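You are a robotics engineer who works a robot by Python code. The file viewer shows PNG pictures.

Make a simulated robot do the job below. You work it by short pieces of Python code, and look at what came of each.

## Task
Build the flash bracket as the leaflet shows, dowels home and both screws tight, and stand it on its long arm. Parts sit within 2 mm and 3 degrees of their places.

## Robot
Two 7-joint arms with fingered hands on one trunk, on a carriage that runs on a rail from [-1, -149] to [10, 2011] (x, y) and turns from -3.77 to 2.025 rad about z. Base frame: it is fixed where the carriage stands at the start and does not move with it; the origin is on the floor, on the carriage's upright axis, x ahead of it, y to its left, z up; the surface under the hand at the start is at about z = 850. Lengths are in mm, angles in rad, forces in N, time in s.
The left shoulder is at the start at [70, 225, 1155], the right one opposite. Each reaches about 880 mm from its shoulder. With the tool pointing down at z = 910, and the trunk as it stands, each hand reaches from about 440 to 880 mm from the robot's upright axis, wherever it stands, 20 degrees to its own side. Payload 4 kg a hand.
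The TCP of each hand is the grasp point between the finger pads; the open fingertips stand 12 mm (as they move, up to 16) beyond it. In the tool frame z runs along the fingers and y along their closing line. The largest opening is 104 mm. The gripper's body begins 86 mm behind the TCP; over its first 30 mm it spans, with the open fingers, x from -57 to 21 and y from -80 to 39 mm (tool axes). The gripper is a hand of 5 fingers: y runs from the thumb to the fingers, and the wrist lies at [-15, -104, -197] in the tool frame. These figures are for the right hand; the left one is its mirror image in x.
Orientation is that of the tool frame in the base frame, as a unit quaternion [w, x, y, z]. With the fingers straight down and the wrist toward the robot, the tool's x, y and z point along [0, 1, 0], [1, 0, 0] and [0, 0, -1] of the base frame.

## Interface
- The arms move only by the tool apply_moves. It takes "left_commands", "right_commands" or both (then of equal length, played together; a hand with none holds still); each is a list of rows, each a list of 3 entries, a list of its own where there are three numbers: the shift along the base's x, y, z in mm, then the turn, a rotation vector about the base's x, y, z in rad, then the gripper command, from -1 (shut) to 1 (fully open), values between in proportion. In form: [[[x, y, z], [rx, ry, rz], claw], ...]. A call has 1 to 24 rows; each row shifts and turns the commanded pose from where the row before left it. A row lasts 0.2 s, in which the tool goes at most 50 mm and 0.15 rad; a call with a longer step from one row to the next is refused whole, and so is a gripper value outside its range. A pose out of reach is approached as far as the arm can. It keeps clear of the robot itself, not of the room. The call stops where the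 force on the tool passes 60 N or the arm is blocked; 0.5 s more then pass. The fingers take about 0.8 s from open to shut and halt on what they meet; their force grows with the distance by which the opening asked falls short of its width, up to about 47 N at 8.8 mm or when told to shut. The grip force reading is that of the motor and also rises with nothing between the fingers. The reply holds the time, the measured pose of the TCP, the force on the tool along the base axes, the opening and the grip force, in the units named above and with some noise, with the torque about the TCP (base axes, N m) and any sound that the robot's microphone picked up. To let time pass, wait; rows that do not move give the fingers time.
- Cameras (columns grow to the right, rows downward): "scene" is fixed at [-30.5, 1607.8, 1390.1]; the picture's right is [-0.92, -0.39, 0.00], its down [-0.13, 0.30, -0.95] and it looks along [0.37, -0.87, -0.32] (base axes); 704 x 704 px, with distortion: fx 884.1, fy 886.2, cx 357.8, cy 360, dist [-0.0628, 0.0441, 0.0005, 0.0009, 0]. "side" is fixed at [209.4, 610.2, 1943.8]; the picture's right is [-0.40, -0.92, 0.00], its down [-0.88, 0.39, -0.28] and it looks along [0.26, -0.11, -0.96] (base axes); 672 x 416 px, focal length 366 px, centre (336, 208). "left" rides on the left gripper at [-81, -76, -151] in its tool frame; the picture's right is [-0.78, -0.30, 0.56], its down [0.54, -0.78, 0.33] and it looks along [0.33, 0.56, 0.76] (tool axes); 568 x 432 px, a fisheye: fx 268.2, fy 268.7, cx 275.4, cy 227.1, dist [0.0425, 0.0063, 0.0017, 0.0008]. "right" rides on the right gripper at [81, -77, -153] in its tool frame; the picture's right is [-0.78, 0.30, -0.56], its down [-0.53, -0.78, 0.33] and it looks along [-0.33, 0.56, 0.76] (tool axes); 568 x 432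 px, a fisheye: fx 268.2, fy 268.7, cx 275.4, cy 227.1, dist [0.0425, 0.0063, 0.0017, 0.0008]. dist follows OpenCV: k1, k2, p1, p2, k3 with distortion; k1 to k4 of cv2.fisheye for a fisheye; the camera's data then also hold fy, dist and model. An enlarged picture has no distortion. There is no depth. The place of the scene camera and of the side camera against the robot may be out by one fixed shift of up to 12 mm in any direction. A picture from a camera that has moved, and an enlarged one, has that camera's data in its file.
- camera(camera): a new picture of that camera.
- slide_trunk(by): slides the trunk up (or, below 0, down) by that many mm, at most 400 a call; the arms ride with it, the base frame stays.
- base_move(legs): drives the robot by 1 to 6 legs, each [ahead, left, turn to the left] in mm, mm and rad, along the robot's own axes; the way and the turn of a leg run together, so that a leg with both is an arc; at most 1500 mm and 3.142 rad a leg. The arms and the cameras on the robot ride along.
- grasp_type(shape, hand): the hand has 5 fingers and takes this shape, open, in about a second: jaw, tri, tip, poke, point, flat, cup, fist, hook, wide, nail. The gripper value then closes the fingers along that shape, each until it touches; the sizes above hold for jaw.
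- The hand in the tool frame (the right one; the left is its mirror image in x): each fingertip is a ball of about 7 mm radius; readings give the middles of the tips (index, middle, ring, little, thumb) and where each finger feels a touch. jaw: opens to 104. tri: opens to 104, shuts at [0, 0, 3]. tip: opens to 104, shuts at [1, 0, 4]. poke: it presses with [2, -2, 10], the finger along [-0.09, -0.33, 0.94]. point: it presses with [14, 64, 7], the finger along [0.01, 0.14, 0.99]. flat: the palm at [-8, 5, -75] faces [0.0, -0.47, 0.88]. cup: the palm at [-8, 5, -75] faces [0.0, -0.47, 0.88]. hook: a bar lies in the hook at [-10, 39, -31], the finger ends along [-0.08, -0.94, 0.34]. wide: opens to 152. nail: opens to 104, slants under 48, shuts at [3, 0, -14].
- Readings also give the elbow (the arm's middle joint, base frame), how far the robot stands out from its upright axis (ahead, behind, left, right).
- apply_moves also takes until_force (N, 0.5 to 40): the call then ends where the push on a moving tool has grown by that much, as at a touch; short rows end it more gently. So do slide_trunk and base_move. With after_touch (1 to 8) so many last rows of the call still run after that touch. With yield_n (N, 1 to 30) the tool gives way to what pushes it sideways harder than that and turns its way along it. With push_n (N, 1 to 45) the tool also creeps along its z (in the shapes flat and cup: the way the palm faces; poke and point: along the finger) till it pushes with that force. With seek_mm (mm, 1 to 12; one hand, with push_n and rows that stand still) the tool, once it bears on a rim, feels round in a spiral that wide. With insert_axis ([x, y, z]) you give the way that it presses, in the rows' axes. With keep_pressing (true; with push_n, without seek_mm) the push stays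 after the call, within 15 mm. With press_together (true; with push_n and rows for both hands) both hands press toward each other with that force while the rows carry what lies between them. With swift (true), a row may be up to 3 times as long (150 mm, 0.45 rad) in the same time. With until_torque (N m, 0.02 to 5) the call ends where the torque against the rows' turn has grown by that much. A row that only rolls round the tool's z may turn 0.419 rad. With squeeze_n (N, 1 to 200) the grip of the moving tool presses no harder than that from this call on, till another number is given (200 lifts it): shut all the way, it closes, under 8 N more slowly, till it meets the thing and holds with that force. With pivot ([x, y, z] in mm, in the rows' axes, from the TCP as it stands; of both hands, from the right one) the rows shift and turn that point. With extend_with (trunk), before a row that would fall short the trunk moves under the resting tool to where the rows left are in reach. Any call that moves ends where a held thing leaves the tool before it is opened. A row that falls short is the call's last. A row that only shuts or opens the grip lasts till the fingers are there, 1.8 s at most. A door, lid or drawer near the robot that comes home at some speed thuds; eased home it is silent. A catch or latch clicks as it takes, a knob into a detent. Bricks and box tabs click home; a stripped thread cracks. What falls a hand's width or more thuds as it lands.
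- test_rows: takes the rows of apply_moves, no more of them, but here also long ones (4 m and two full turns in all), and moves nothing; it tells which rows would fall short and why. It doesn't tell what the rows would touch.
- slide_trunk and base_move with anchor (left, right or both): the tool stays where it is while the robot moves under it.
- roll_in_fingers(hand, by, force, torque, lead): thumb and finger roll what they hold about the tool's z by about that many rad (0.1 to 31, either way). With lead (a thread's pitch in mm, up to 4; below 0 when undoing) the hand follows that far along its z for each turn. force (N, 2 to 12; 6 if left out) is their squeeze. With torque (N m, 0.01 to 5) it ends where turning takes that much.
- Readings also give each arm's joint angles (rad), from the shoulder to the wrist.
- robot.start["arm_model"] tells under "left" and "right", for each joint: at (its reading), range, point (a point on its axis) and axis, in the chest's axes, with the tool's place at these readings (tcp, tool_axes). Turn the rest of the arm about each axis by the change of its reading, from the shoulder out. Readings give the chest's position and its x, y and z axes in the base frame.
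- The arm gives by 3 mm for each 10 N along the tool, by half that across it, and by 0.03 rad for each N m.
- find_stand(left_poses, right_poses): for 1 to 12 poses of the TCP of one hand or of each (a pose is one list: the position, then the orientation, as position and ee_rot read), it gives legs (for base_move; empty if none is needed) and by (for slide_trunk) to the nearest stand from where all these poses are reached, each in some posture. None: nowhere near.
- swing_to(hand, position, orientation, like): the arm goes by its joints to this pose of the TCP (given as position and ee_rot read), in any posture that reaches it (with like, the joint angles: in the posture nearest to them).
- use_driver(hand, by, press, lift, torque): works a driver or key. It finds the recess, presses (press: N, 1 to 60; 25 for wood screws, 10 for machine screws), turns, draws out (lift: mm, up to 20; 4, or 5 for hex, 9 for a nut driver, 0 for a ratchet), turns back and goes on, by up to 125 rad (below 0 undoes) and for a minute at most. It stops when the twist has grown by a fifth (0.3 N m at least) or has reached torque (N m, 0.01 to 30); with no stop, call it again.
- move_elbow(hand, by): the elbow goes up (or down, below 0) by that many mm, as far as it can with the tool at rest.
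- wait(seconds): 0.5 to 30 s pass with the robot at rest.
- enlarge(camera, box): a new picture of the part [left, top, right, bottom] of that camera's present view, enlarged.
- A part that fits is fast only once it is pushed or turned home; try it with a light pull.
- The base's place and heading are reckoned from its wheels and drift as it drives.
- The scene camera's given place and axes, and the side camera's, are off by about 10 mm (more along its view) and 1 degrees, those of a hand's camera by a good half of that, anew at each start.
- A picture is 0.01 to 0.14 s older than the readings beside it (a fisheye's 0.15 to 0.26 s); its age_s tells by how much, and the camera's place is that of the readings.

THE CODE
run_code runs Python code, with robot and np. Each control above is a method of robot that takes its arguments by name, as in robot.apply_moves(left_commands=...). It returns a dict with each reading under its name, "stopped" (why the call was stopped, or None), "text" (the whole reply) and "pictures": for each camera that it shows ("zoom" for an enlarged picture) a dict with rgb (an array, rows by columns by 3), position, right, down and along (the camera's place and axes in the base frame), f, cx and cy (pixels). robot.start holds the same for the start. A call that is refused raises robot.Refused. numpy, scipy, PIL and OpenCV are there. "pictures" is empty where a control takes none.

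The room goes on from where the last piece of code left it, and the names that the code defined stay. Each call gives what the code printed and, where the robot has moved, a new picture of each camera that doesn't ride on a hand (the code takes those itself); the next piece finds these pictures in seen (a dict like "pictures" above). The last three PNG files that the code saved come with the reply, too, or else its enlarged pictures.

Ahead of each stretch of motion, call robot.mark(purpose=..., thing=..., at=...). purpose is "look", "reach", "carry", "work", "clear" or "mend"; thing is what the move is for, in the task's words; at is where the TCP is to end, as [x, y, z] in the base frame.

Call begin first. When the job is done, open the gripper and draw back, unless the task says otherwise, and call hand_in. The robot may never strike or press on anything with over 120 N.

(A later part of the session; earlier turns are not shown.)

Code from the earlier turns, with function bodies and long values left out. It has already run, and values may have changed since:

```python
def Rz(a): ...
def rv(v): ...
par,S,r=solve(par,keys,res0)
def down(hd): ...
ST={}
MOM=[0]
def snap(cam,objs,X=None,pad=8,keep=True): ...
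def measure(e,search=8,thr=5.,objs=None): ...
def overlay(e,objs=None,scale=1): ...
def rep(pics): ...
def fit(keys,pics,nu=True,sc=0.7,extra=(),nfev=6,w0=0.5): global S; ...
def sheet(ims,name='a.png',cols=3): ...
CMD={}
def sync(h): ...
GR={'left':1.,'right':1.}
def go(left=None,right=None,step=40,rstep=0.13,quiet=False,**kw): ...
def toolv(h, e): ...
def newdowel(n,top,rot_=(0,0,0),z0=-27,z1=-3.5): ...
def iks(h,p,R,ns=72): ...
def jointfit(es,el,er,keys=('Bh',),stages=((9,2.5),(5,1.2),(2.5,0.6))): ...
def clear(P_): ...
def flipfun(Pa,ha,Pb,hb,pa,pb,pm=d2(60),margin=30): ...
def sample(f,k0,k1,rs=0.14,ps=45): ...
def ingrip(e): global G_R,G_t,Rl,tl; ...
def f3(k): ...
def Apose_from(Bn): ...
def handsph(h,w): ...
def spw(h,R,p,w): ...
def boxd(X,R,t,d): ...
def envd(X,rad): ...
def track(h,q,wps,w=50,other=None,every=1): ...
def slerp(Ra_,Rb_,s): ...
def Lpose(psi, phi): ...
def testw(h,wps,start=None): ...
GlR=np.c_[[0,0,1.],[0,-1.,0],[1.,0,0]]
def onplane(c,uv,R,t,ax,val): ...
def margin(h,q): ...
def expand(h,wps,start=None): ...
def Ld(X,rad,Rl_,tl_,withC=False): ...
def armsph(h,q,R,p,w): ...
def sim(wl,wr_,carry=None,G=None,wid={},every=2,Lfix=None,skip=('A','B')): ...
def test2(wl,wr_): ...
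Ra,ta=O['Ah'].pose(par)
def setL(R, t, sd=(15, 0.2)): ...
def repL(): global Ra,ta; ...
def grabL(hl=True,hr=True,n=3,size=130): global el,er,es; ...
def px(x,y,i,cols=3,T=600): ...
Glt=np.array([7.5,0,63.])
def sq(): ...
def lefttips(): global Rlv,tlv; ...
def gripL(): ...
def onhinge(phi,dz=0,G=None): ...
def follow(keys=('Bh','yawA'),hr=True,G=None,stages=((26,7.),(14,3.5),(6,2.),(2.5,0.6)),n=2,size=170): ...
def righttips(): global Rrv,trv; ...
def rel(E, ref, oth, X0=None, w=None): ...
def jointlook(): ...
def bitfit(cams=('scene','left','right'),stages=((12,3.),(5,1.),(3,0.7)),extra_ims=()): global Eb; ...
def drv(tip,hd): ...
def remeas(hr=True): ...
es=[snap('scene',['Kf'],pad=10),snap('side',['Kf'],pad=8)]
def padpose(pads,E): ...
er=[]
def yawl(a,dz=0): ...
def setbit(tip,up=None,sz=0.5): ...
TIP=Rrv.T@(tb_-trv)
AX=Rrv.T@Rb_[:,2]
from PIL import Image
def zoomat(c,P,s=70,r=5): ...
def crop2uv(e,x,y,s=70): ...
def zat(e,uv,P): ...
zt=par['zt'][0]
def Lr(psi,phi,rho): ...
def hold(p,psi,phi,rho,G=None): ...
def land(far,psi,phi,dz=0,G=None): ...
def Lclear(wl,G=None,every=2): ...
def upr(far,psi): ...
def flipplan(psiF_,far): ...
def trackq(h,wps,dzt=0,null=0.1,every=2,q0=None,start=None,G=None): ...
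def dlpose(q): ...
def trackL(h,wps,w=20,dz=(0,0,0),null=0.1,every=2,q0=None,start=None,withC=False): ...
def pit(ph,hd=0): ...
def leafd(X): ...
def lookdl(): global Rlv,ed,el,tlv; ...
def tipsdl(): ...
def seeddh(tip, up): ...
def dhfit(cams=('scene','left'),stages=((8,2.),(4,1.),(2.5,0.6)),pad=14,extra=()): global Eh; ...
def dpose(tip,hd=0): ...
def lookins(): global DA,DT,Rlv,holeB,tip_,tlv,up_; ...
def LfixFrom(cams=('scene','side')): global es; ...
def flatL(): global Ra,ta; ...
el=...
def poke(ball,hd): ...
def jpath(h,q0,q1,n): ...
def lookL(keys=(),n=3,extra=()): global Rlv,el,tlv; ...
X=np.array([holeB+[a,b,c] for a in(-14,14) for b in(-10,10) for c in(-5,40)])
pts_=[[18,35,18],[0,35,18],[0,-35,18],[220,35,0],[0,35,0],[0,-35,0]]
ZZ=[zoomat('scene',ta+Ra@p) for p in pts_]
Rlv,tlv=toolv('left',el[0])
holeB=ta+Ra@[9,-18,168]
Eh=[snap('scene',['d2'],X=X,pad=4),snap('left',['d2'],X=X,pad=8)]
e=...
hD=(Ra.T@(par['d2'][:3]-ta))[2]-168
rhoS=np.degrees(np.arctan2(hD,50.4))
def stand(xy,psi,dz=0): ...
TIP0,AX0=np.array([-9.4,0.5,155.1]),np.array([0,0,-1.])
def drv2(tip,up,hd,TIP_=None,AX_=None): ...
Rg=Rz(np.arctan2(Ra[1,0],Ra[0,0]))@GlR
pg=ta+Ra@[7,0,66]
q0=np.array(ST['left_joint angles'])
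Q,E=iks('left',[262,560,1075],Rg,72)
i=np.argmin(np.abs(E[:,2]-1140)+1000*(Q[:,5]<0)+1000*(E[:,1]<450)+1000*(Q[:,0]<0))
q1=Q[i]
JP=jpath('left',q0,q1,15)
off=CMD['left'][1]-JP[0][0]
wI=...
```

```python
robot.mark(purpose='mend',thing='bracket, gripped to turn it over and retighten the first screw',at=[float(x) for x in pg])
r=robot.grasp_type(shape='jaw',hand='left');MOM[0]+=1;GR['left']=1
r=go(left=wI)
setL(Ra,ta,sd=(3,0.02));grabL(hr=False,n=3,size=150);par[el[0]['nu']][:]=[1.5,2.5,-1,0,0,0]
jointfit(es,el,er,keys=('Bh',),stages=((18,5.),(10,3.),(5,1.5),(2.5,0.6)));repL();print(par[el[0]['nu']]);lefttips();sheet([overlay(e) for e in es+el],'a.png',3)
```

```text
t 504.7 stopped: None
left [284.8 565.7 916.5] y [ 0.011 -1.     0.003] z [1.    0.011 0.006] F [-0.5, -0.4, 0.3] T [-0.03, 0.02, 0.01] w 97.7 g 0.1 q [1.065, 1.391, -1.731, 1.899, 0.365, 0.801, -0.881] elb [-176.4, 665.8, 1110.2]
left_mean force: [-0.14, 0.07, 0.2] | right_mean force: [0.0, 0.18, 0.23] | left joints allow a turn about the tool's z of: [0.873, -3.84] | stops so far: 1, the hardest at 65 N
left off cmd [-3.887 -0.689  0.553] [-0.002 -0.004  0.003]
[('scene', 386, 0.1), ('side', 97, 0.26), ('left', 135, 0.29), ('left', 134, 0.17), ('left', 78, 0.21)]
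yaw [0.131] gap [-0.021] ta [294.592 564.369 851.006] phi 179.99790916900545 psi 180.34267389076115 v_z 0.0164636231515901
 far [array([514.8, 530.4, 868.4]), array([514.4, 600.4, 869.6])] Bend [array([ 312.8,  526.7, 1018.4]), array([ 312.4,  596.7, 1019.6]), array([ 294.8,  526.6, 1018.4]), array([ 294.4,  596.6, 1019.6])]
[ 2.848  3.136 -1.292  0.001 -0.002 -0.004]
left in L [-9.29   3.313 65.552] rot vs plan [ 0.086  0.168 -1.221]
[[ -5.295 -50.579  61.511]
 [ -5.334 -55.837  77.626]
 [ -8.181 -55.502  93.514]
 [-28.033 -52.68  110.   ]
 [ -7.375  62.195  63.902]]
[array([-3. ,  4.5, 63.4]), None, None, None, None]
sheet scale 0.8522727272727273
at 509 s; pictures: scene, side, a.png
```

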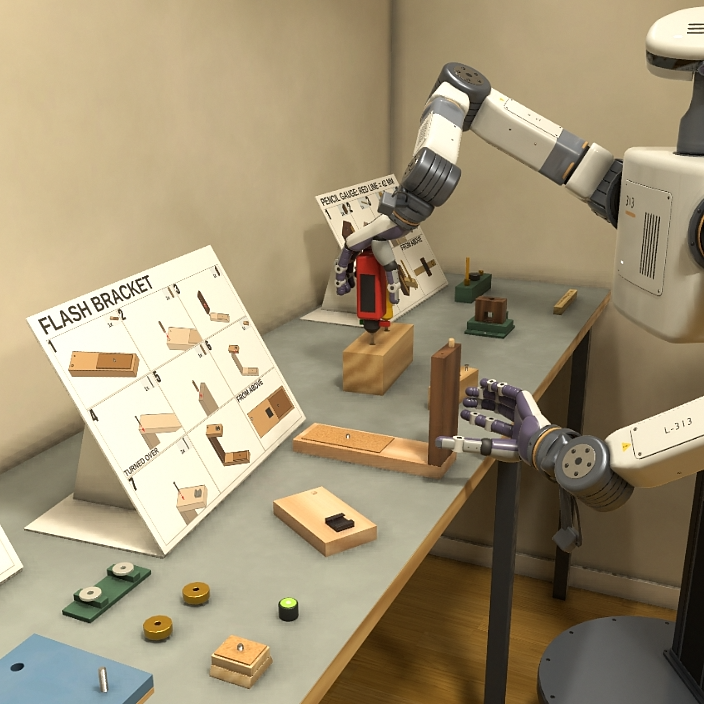

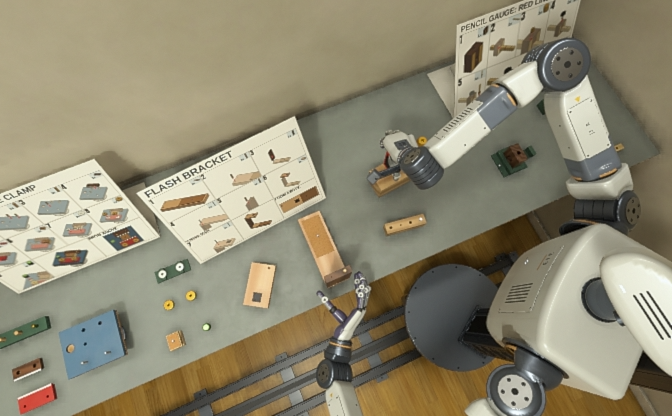

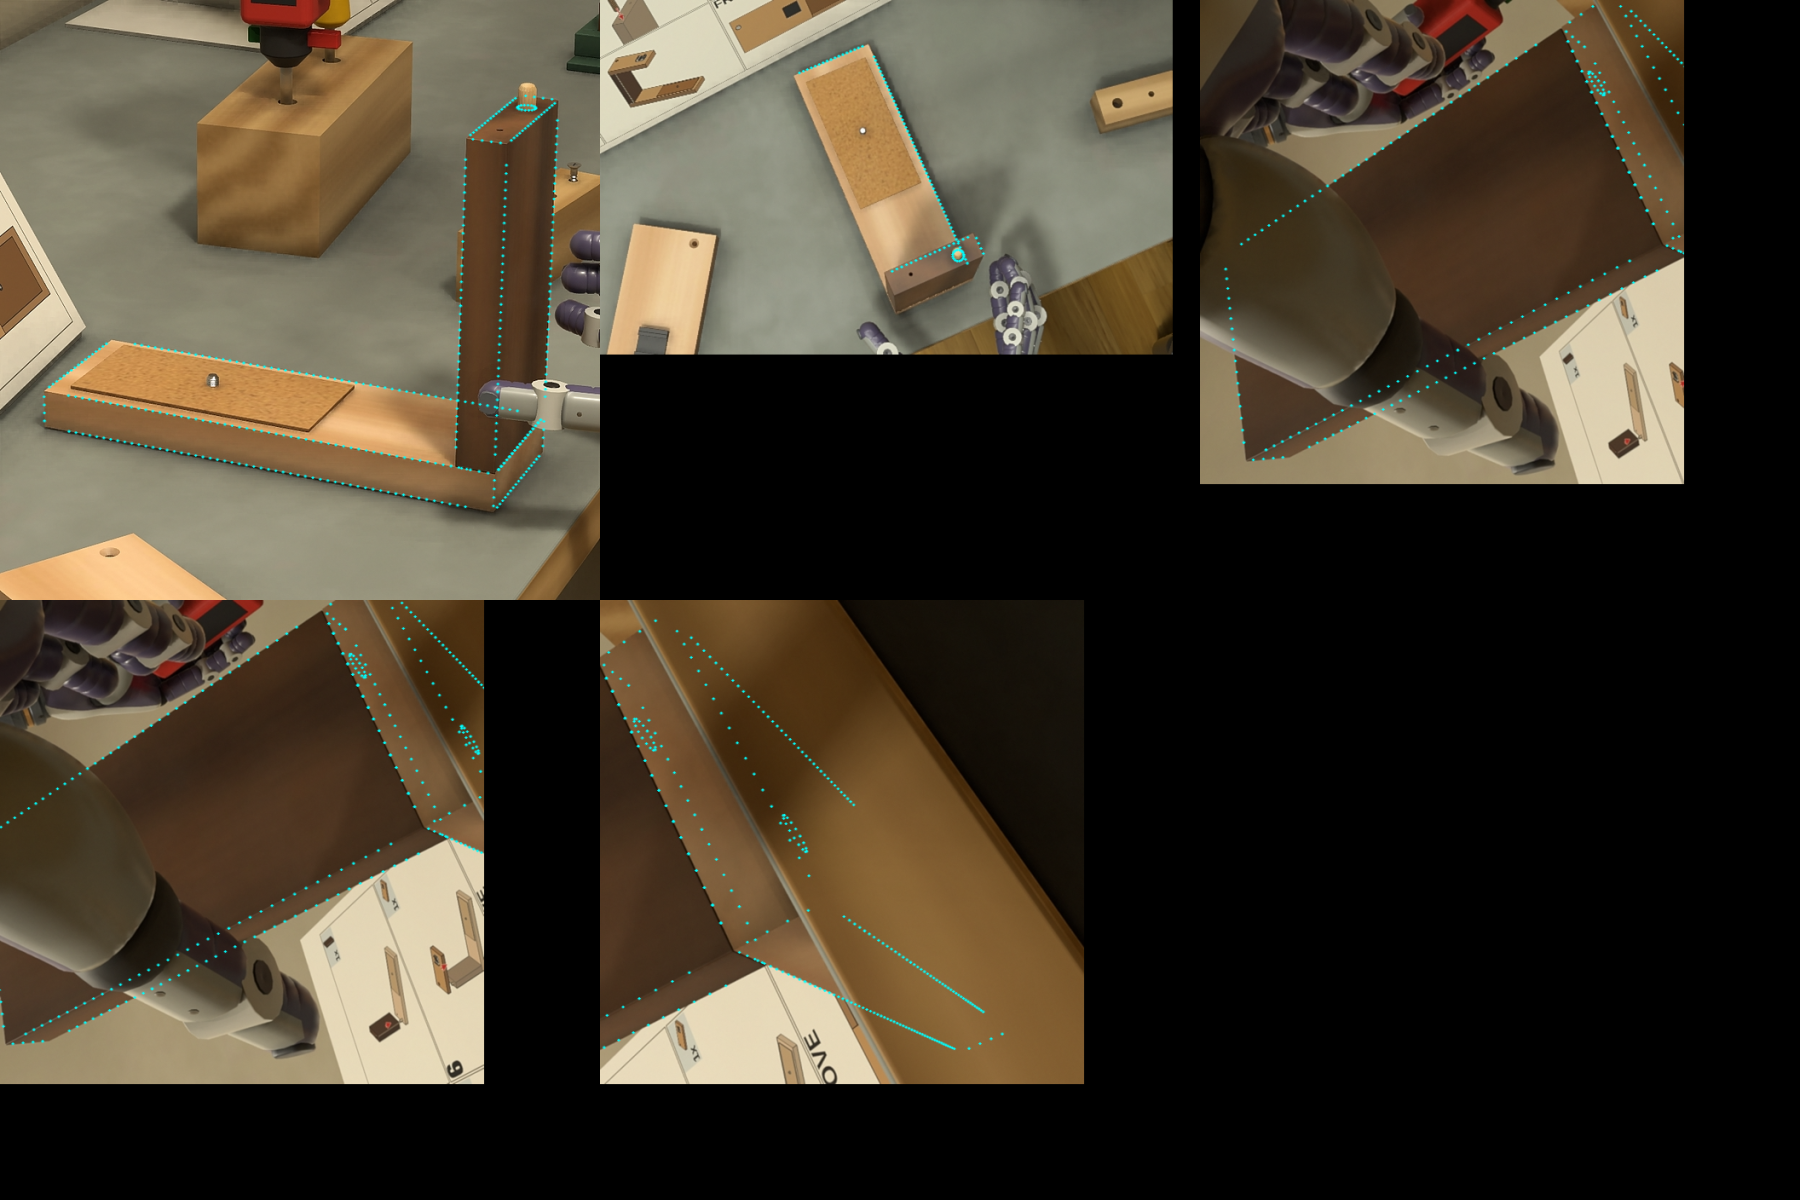

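```python
CMD['left']=(Rlv,tlv);Rb_,tb_=sq()
Rg=Rb_@GlR@rv(np.radians([-1,-1,0]));pg=tb_+Rb_@[7,0,66]
r=go(left=[(pg,Rg,0.8,2),(None,None,0.8,2)])
GR['left']=-1
r=go(left=[(None,None,-1,1),(None,None,-1,2)],squeeze_n=7)
r=go(left=[(None,None,-1,4)],squeeze_n=200)
GL=(GlR@rv(np.radians([-1,-1,0])),np.array([7,0,66.]))
setL(Ra,ta,sd=(3,0.02));grabL(hr=False,n=2,size=170);par[el[0]['nu']][:]=[2.5,3,-1,0,0,0]
jointfit(es,el,er,keys=('Bh',),stages=((18,5.),(10,3.),(5,1.5),(2.5,0.6)));repL();lefttips();sheet([overlay(e) for e in es+el],'a.png',3)
```

```text
t 511.8 stopped: None
left [301.6 562.7 916.7] y [-0.013 -1.    -0.021] z [ 1.    -0.012 -0.023] F [0.0, -0.2, -0.1] T [0.0, -0.01, -0.01] w 92.1 g 0.1 q [1.101, 1.353, -1.726, 1.881, 0.305, 0.761, -0.806] elb [-168.0, 668.8, 1108.9]
left_mean force: [0.06, -0.04, -0.2] | right_mean force: [0.17, 0.32, 0.16] | left joints allow a turn about the tool's z of: [0.873, -3.84] | stops so far: 1, the hardest at 65 N
left off cmd [ 0.814 -1.629  1.915] [ 0.005  0.003 -0.   ]
t 514.0 stopped: None
left [301.8 562.5 916.7] y [-0.014 -1.    -0.02 ] z [ 1.    -0.014 -0.02 ] F [0.2, -1.0, 0.6] T [0.03, 0.01, -0.01] w 65.9 g 7.0 q [1.103, 1.351, -1.726, 1.881, 0.305, 0.761, -0.806] elb [-168.0, 668.8, 1108.9]
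left_mean force: [0.16, -0.27, 0.09] | left_touch: [[-5.7, 33.0, 4.1], [11.2, 33.3, 3.9], [27.9, 32.0, -0.1], -, [0.0, -36.4, 2.6]] | right_mean force: [0.02, 0.07, -0.03] | left joints allow a turn about the tool's z of: [0.873, -3.84] | stops so far: 1, the hardest at 65 N
left off cmd [ 1.127 -1.828  1.88 ] [ 0.006  0.003 -0.001]
t 515.0 stopped: None
left [301.8 562.5 916.9] y [-0.01  -1.    -0.021] z [ 1.    -0.01  -0.018] F [0.9, 0.2, 0.7] T [0.0, -0.01, 0.06] w 49.6 g 47.2 q [1.101, 1.353, -1.726, 1.883, 0.307, 0.759, -0.81] elb [-168.0, 668.8, 1108.9]
left_mean force: [0.12, 0.07, 0.2] | left_touch: [[-7.5, 34.5, 4.0], [10.5, 33.4, 3.9], [27.0, 33.5, 0.2], -, [-0.2, -35.9, 2.7]] | right_mean force: [0.02, 0.05, 0.11] | left joints allow a turn about the tool's z of: [0.873, -3.84] | stops so far: 1, the hardest at 65 N
left off cmd [ 1.047 -1.732  2.051] [0.007 0.002 0.001]
[('scene', 383, 0.18), ('side', 110, 0.28), ('left', 147, 0.27), ('left', 41, 0.18)]
yaw [0.131] gap [-0.021] ta [294.296 564.357 851.379] phi 179.74208338441488 psi 180.30050030343656 v_z 0.0005924509821901493
 far [array([514.6, 530.5, 868.4]), array([514.2, 600.5, 868.4])] Bend [array([ 313.2,  529.4, 1019.3]), array([ 312.9,  599.4, 1019.3]), array([ 295.2,  529.3, 1019.4]), array([ 294.9,  599.3, 1019.4])]
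left in L [ 7.945 -0.039 65.982] rot vs plan [-0.941 -0.956  1.205]
[[ 11.01  -37.648  58.533]
 [ 12.005 -37.732  76.121]
 [  7.066 -38.286  92.197]
 [ -2.609 -40.044 107.425]
 [ 11.605  39.8    66.666]]
[array([ 11.2, -34.4,  57.7]), array([ 11.5, -33.7,  75.7]), array([  8. , -34.1,  92.3]), None, array([11.2, 35.8, 66.5])]
sheet scale 0.8522727272727273
at 515 s; pictures: scene, side, a.png
```

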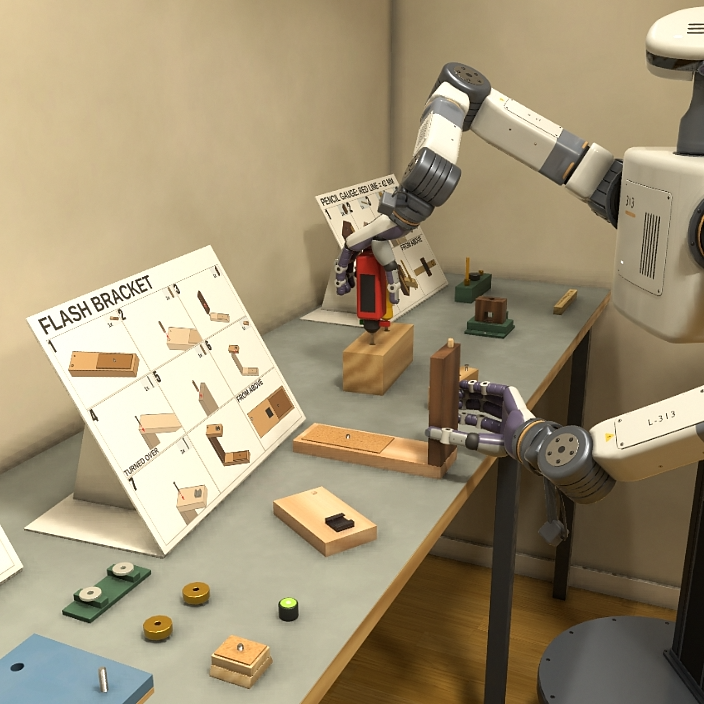

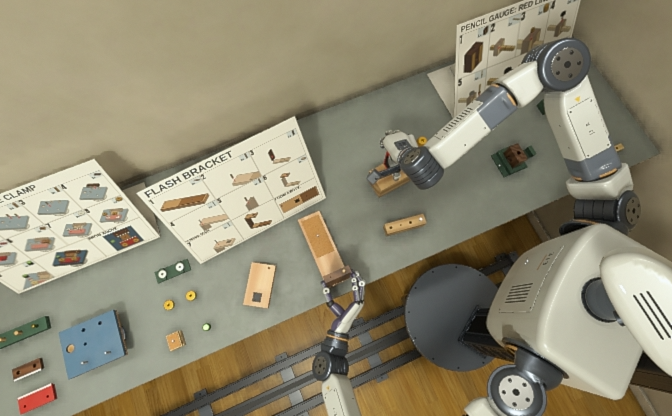

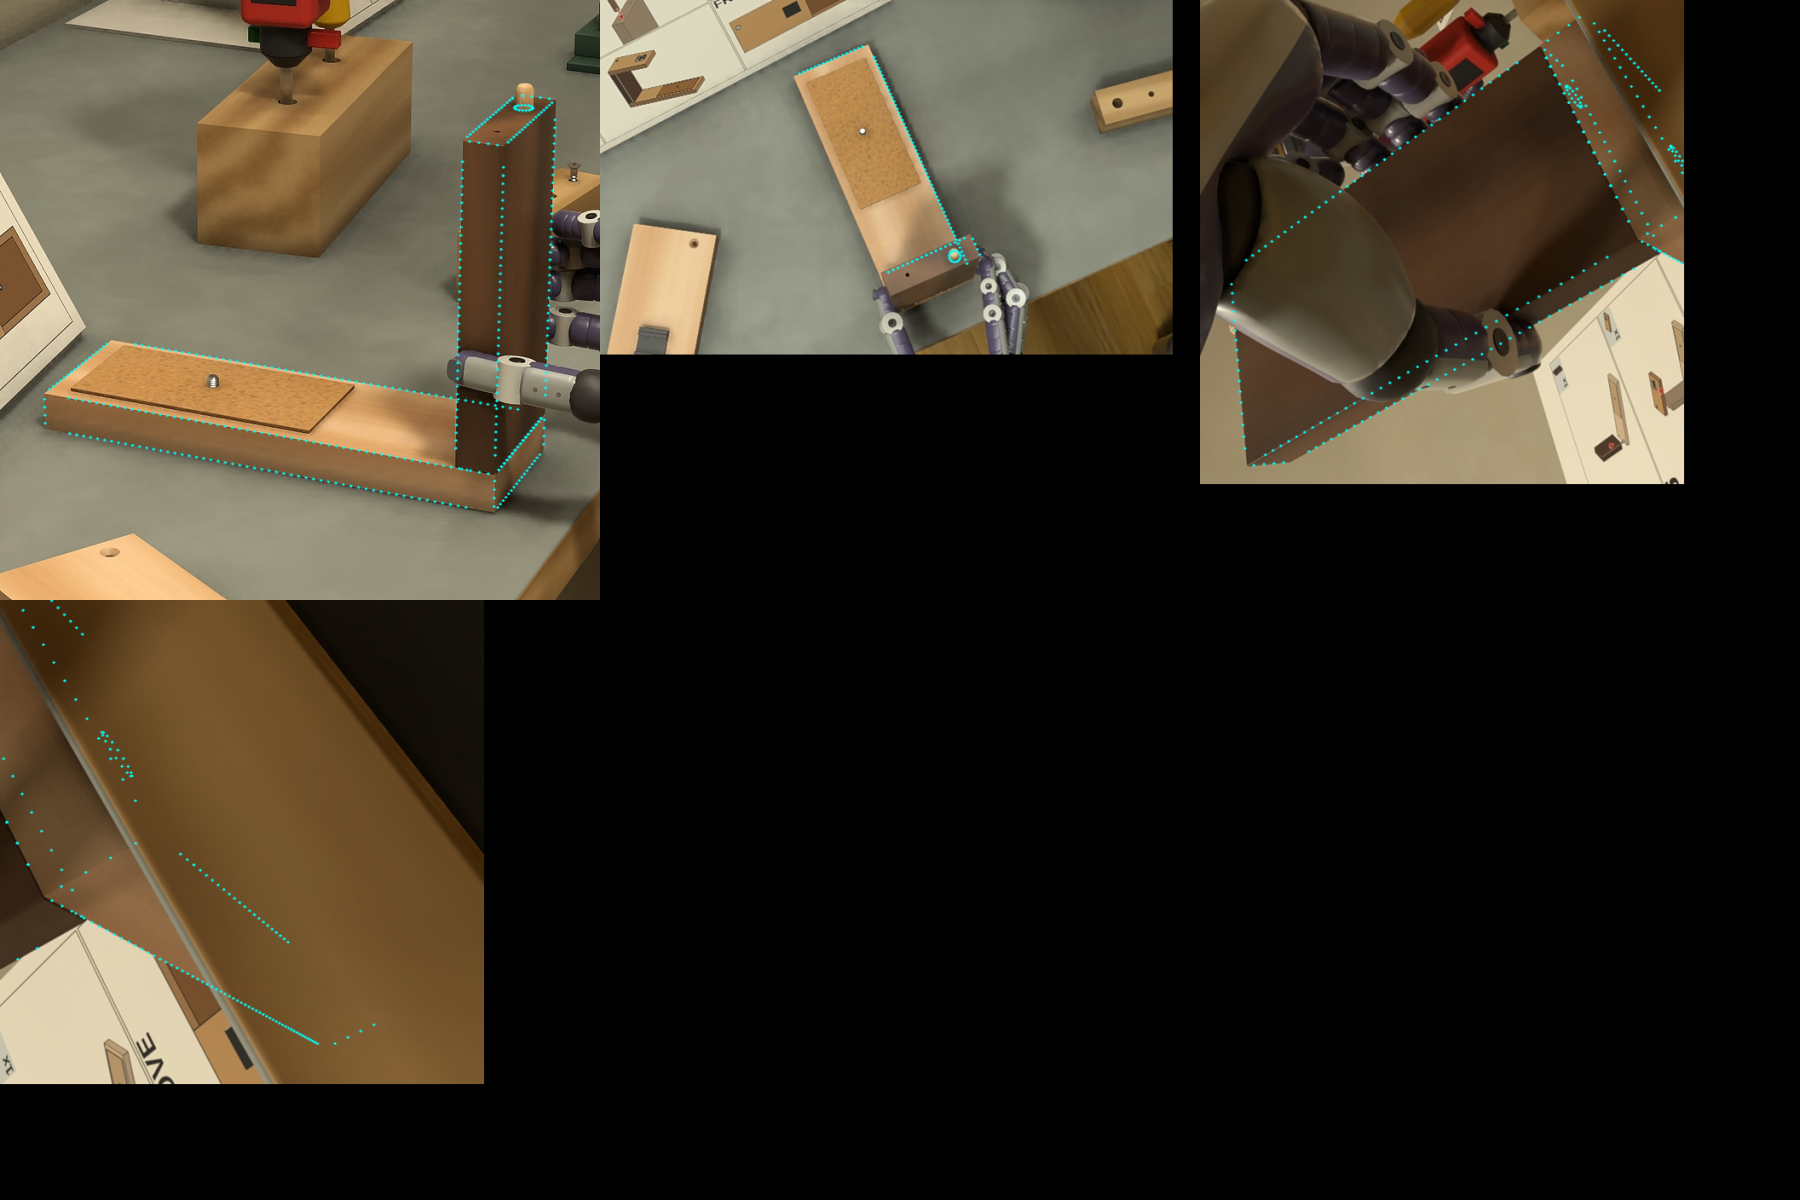

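```python
GL=gripL();CMD['left']=(Rlv,tlv)
farF=(513,565)
robot.mark(purpose='mend',thing='bracket, turned over to retighten the first screw',at=[322.,560.,952.])
wC=[(*land(farF,0,ph,1.5),-1,1) for ph in(2,5,9,14,20,26,32,38,44,50,55)]+[(*land((509,563),0,58,8),-1,1),(*land((508,562),0,58,14),-1,1),(None,None,-1,2)]
test2(wC,None);Lclear(wC,every=4)
r=go(left=wC)
follow(hr=False)
```

```text
15 rows: every row is in reach
(4, {'table': 1, 'leaflet': 23}, -163)
(8, {'table': 1, 'leaflet': 20}, -104)
(12, {'table': 8, 'leaflet': 21}, -40)
t 518.3 stopped: None
left [ 452.1  559.3 1079.8] y [-0.024 -1.     0.004] z [ 0.521 -0.016 -0.853] F [0.7, -0.1, -2.7] T [0.03, 0.06, 0.02] w 48.9 g 46.9 q [2.051, 0.675, -2.049, 1.34, -0.419, 1.108, 1.15] elb [43.7, 651.4, 1269.8]
left_mean force: [0.42, 0.11, -2.97] | left_touch: [[-6.6, 33.2, 3.4], [11.6, 33.2, 3.5], [26.6, 32.8, 0.1], -, [-0.7, -35.9, 1.9]] | right_mean force: [0.04, 0.21, -0.23] | left joints allow a turn about the tool's z of: [5.585, -4.538] | stops so far: 1, the hardest at 65 N
left off cmd [ 1.337 -3.948  1.556] [-0.002 -0.006  0.001]
[('scene', 389, 0.17), ('side', 112, 0.58), ('left', 180, 0.24), ('left', 135, 0.18)]
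yaw [0.54] gap [-0.021] ta [ 394.509  555.348 1050.384] phi 121.25507480476003 psi 180.30362902588504 v_z -0.0063981268928243575
 far [array([524.2, 519.9, 871.9]), array([523.9, 589.9, 871.4])] Bend [array([ 547.6,  521.6, 1122.4]), array([ 547.3,  591.6, 1121.9]), array([ 538.3,  521.7, 1137.8]), array([ 537.9,  591.7, 1137.3])]
left in L [ 8.218 -0.426 66.847] rot vs plan [-0.399  0.092  1.528]
[[ 11.767 -37.962  59.249]
 [ 12.439 -38.137  76.852]
 [  7.315 -38.125  92.749]
 [ -2.726 -40.76  107.867]
 [ 11.895  39.081  66.206]]
[array([ 11.4, -33.5,  59.4]), array([ 11.5, -33.9,  77.6]), array([  8. , -33.9,  92.6]), None, array([10.4, 35.5, 67.1])]
sheet scale 0.8522727272727273
at 518 s; pictures: scene, side, a.png
```

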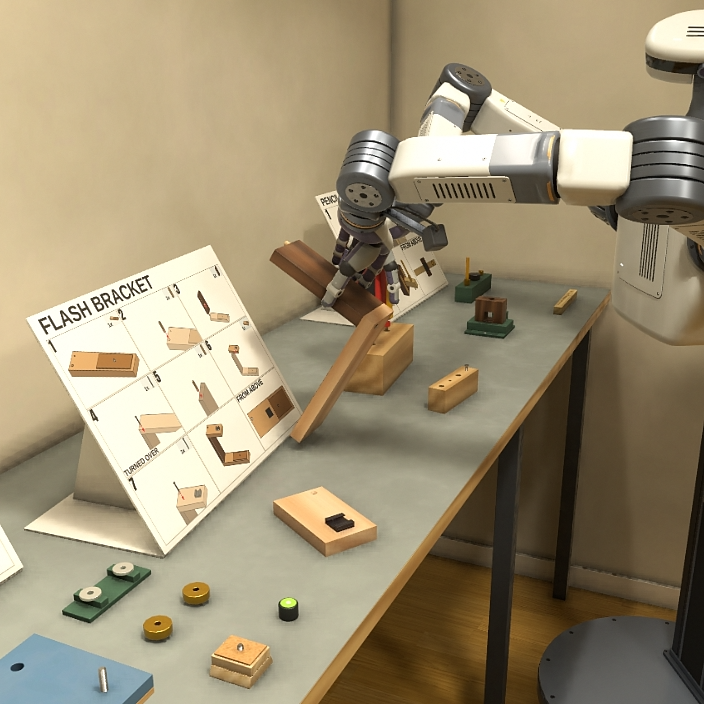

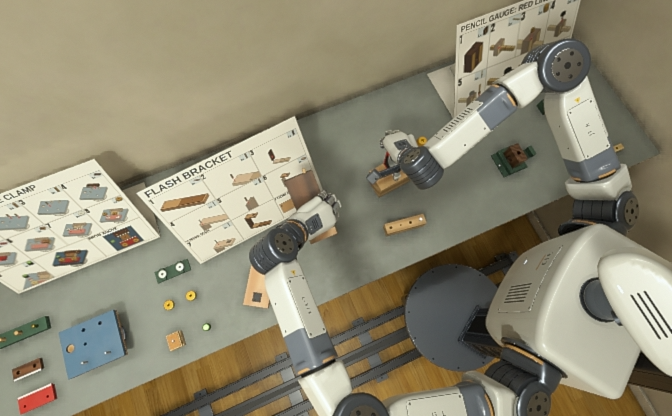

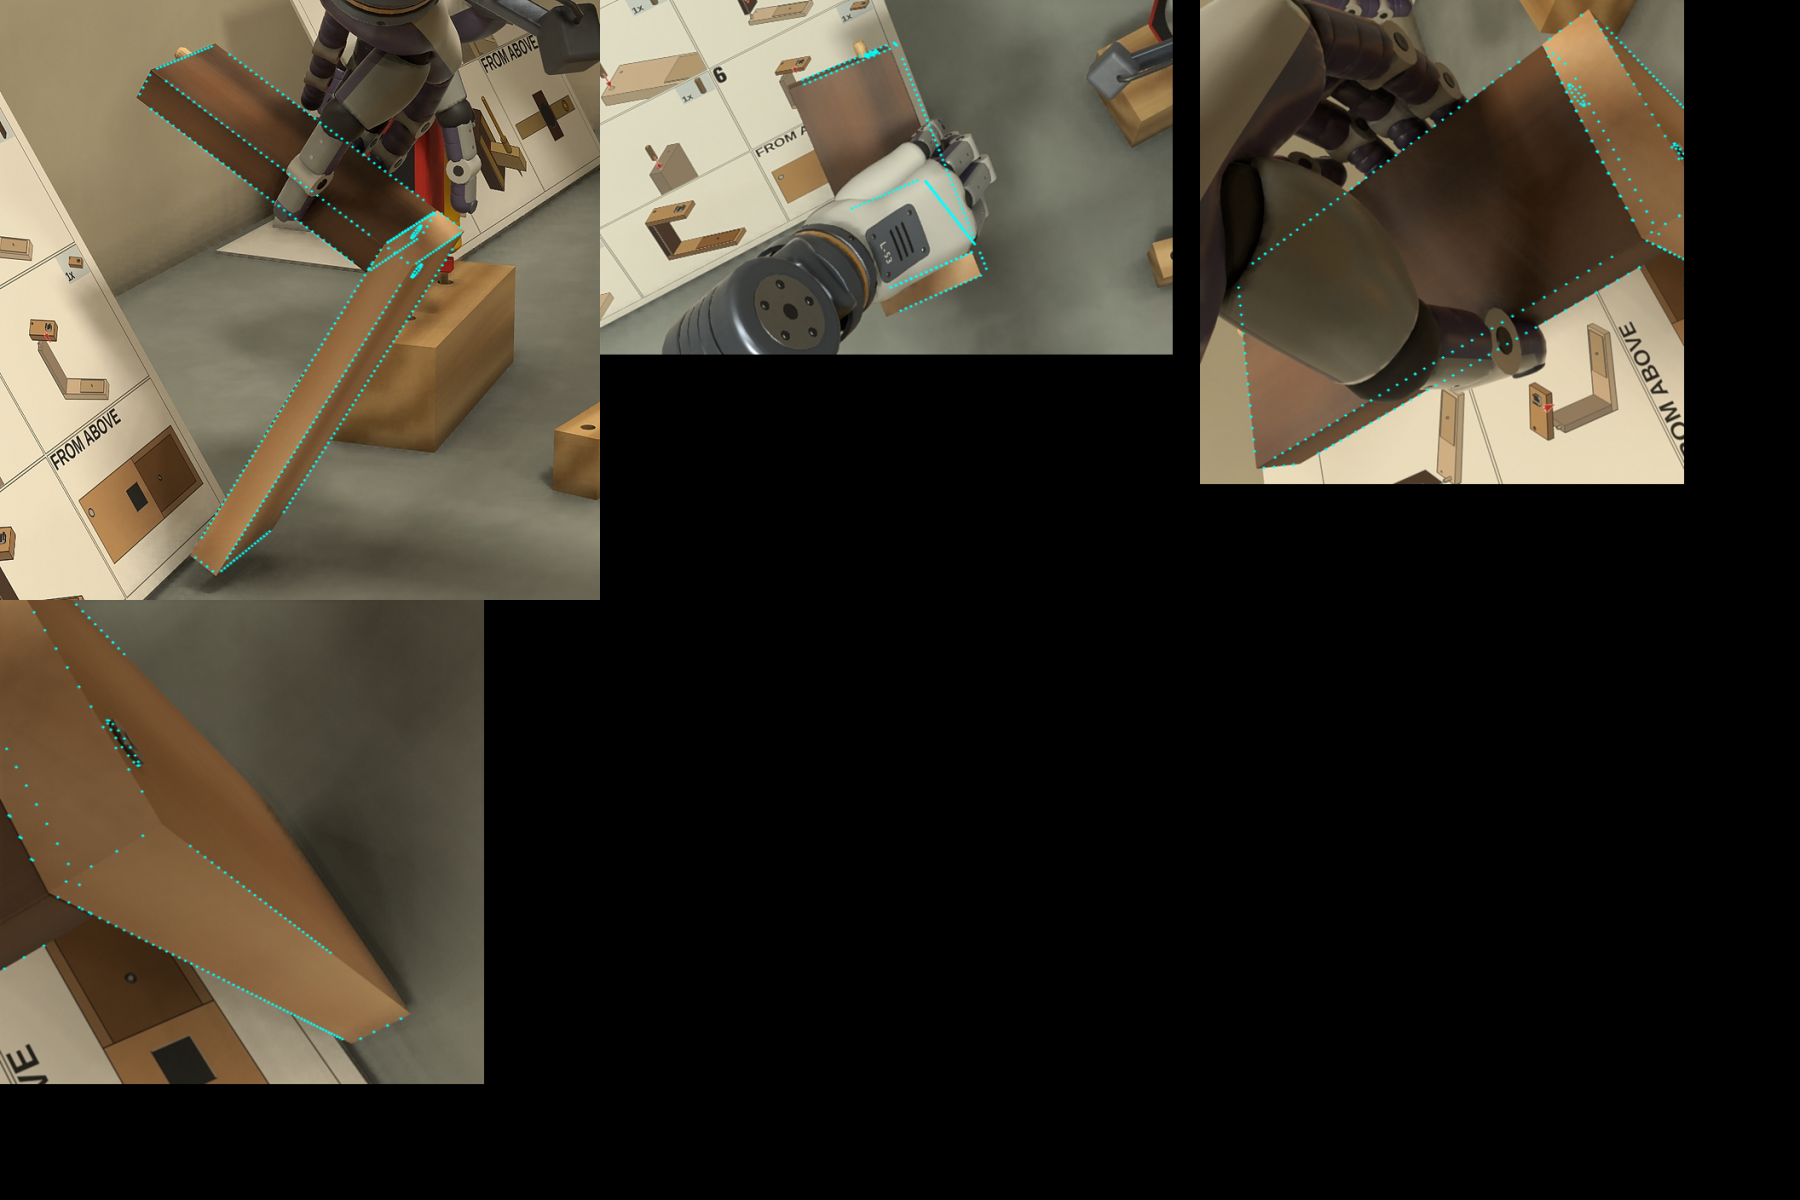

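```python
GL=gripL();CMD['left']=(Rlv,tlv)
def foot(xy,psi,rho,dz=0,G=None):
    G=G or GL;R=Lr(psi,0,rho);t=np.r_[xy,zt+dz]-R@[9,35,168];return t+R@G[1],R@G[0]
fxy=(322,556);psS=-5
wJ=[(*hold([395,565,1075],-2,44,142),-1,7),(*hold([345,550,1030],-4,20,100),-1,7),(*hold([328,515,975],-5,6,76),-1,4),(*foot(fxy,psS,60,12),-1,3),(None,None,-1,3)]
wK=[(*foot(fxy,psS,60,-3),-1,2)]+[(*foot(fxy,psS,rh,-4),-1,1) for rh in(54,48,42,36,30,24,19,15,rhoS)]
_=trackq('left',wJ+wK,G=GL,every=3)
_=trackL('left',wJ+wK,w=70,every=4)
test2(wJ,None);print(testw('left',[w for w in wJ+wK[::3]+wK[-1:] if w[0] is not None]).split('\n')[0])
R_,t_=stand(fxy,psS);hd_=t_+R_@[9,18,0];up=-R_[:,2];res=[]
for hd in range(-20,111,15):
    w=[(CMD['right'][1]+[0,0,110],CMD['right'][0]),drv2(hd_+[60,-70,25],[0,0,1.],45,TIP0,AX0),drv2(hd_+up*5,up,55,TIP0,AX0),drv2(hd_+up*5,up,hd,TIP0,AX0)]
    res.append((hd,testw('right',w).startswith('every')))
print(np.round(hd_),[h for h,o_ in res if o_])
```

```text
3 [ 430.  560. 1077.] [ 1.92  0.91 -1.86  1.58 -0.52  0.87  1.33] e0 [ -17.  678. 1222.] (-51, {'table': 12, 'leaflet': 35})
6 [ 404.  564. 1075.] [ 1.79  1.11 -1.74  1.8  -0.55  0.62  1.45] e0 [ -79.  686. 1184.] (-57, {'table': 20})
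9 [ 381.  561. 1062.] [ 1.44  1.27 -1.5   1.97 -0.29  0.36  1.23] e0 [-131.  680. 1136.] (-51, {'table': 27})
12 [ 359.  554. 1043.] [ 0.56  1.28 -0.76  2.1   0.45  0.25  0.47] e0 [-170.  658. 1064.] (-31, {})
15 [ 341.  541. 1016.] [-0.01  0.98 -0.31  2.15  0.7   0.28  0.13] e0 [-195.  594.  957.] (3, {})
18 [328. 515. 975.] [-0.17  0.72 -0.34  2.1   0.75  0.49  0.07] e0 [-199.  519.  892.] (46, {})
21 [315. 486. 944.] [-0.25  0.6  -0.44  2.06  0.84  0.66  0.06] e0 [-203.  475.  869.] (87, {'table': 12})
24 [315. 486. 944.] [-0.23  0.64 -0.48  2.06  0.91  0.69  0.02] e0 [-202.  488.  875.] (87, {'table': 12})
27 [316. 495. 935.] [-0.21  0.66 -0.52  2.05  1.02  0.72  0.01] e0 [-201.  495.  878.] (104, {'table': 0})
30 [319. 525. 949.] [-0.23  0.64 -0.43  2.15  1.42  0.63 -0.07] e0 [-204.  488.  876.] (146, {'table': 0})
33 [321. 557. 954.] [-0.21  0.68 -0.39  2.21  1.88  0.63 -0.2 ] e0 [-202.  502.  883.] (173, {'table': 0})
4 [ 421.  561. 1076.] [ 1.88  0.98 -1.82  1.66 -0.54  0.79  1.38] e0 [ -39.  683. 1208.] hand (1, 0) arm 164 oth 88 {}
8 [ 388.  563. 1069.] [ 1.61  1.23 -1.62  1.92 -0.45  0.44  1.38] e0 [-115.  684. 1155.] hand (12, 15) arm 185 oth 109 {}
12 [ 359.  554. 1043.] [ 0.56  1.28 -0.76  2.1   0.45  0.25  0.47] e0 [-170.  658. 1064.] hand (21, 26) arm 214 oth 133 {}
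16 [ 336.  532. 1002.] [-0.08  0.88 -0.3   2.14  0.71  0.34  0.1 ] e0 [-197.  568.  930.] hand (36, 53) arm 259 oth 161 {}
20 [319. 496. 954.] [-0.23  0.63 -0.4   2.08  0.81  0.6   0.06] e0 [-202.  488.  875.] hand (81, 98) arm 306 oth 195 {}
24 [315. 486. 944.] [-0.23  0.64 -0.48  2.06  0.91  0.69  0.02] e0 [-202.  488.  875.] hand (92, 110) arm 317 oth 204 {}
28 [317. 505. 941.] [-0.22  0.65 -0.49  2.09  1.14  0.69 -0.  ] e0 [-202.  492.  877.] hand (91, 110) arm 314 oth 219 {}
32 [320. 547. 953.] [-0.22  0.65 -0.39  2.2   1.74  0.61 -0.17] e0 [-203.  493.  878.] hand (86, 105) arm 289 oth 242 {}
35 [322. 570. 953.] [-0.17  0.73 -0.41  2.23  2.07  0.69 -0.2 ] e0 [-200.  522.  894.] hand (91, 110) arm 277 oth 245 {}
24 rows: every row is in reach
every row is in reach
[ 320.  539. 1019.] [-20, -5, 10, 25, 40, 55, 70, 85, 100]
at 518 s; pictures: scene, side
```

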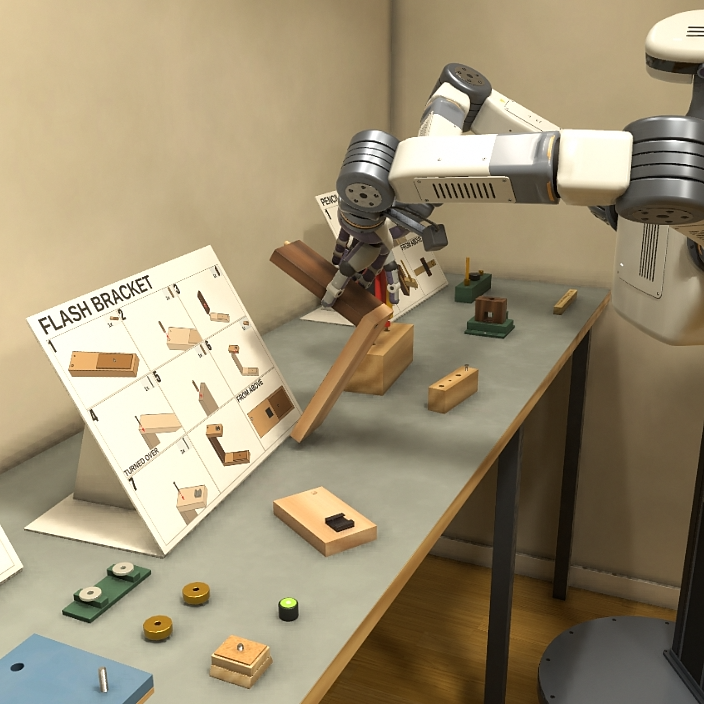

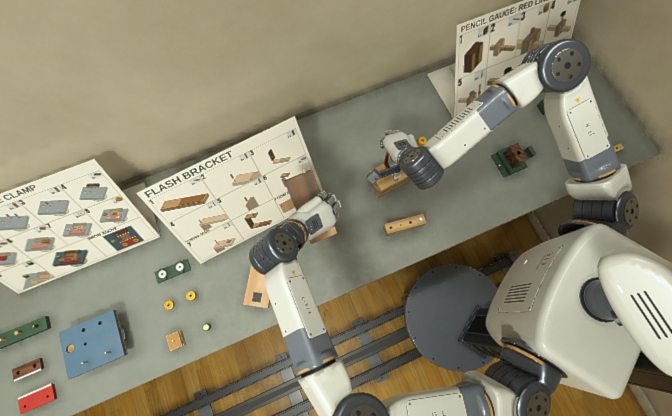

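```python
wJ=[(*hold([392,572,1074],-2,42,140),-1,7),(*hold([345,575,1034],-4,17,100),-1,7),(*hold([328,528,978],-5,4,77),-1,4),(*foot(fxy,psS,60,12),-1,3),(None,None,-1,3)]
_=trackq('left',wJ,G=GL,every=3);test2(wJ,None)
r=go(left=wJ)
follow(hr=False);print('foot',[np.round(ta+Ra@[u,35,168],1) for u in(0,18)])
```

```text
3 [ 429.  563. 1076.] [ 1.91  0.93 -1.86  1.59 -0.51  0.86  1.32] e0 [ -22.  679. 1219.] (-53, {'table': 13, 'leaflet': 34})
6 [ 401.  570. 1075.] [ 1.76  1.14 -1.72  1.81 -0.51  0.59  1.4 ] e0 [ -87.  686. 1177.] (-60, {'table': 22})
9 [ 379.  573. 1063.] [ 1.36  1.29 -1.43  1.95 -0.16  0.38  1.09] e0 [-137.  679. 1130.] (-54, {'table': 34})
12 [ 358.  574. 1045.] [ 0.62  1.3  -0.84  2.04  0.58  0.35  0.36] e0 [-172.  660. 1073.] (-34, {})
15 [ 341.  563. 1020.] [ 0.14  1.14 -0.52  2.08  0.96  0.49 -0.04] e0 [-190.  626. 1003.] (-1, {})
18 [328. 528. 978.] [-0.03  0.91 -0.56  2.06  1.    0.7  -0.09] e0 [-190.  575.  933.] (41, {})
21 [315. 486. 944.] [-0.13  0.76 -0.64  2.06  1.08  0.82 -0.1 ] e0 [-194.  529.  896.] (87, {'table': 12})
24 [315. 486. 944.] [-0.11  0.78 -0.67  2.06  1.1   0.84 -0.12] e0 [-192.  536.  900.] (87, {'table': 12})
24 rows: every row is in reach
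t 523.3 stopped: None
left [312.1 491.  947.4] y [0.037 0.475 0.879] z [ 0.996 -0.086  0.004] F [-0.6, -0.2, -4.1] T [0.08, 0.16, -0.04] w 48.0 g 47.2 q [0.522, 1.023, -1.47, 2.072, 1.433, 1.292, -0.26] elb [-127.4, 636.1, 983.6]
left_mean force: [-0.19, 0.11, -3.31] | left_touch: [[-5.8, 34.0, 3.9], [10.8, 32.5, 4.3], [26.7, 33.4, -0.5], -, [0.9, -37.5, 3.3]] | right_mean force: [-0.18, 0.21, 0.08] | left joints allow a turn about the tool's z of: [2.793, -1.571] | stops so far: 1, the hardest at 65 N
left off cmd [-3.451  3.774  4.204] [-0.    -0.    -0.004]
[('scene', 387, 0.23), ('side', 395, 0.35), ('left', 154, 0.27), ('left', 160, 0.31)]
yaw [1.166] gap [-0.021] ta [301.791 432.607 979.017] phi 5.458711985665103 psi -8.776487723877779 v_z -0.872207184228539
 far [array([524.3, 449.9, 990.5]), array([519.1, 416. , 929.5])] Bend [array([328.8, 594.9, 926.9]), array([323.6, 561. , 865.8]), array([310.9, 596.1, 927.7]), array([305.6, 562.3, 866.7])]
left in L [ 7.866 -0.465 66.424] rot vs plan [-1.251 -2.289  0.629]
[[ 11.001 -37.374  59.673]
 [ 11.664 -37.665  76.357]
 [  7.522 -37.748  92.935]
 [ -1.913 -40.005 108.499]
 [ 12.53   39.143  66.491]]
[array([ 10.8, -34.5,  60.1]), array([ 11.9, -33.2,  76.7]), array([  7.7, -34.1,  92.8]), None, array([12. , 36.9, 67.6])]
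sheet scale 0.8522727272727273
foot [array([305.6, 562.3, 866.7]), array([323.6, 561. , 865.8])]
at 523 s; pictures: scene, side, a.png
```

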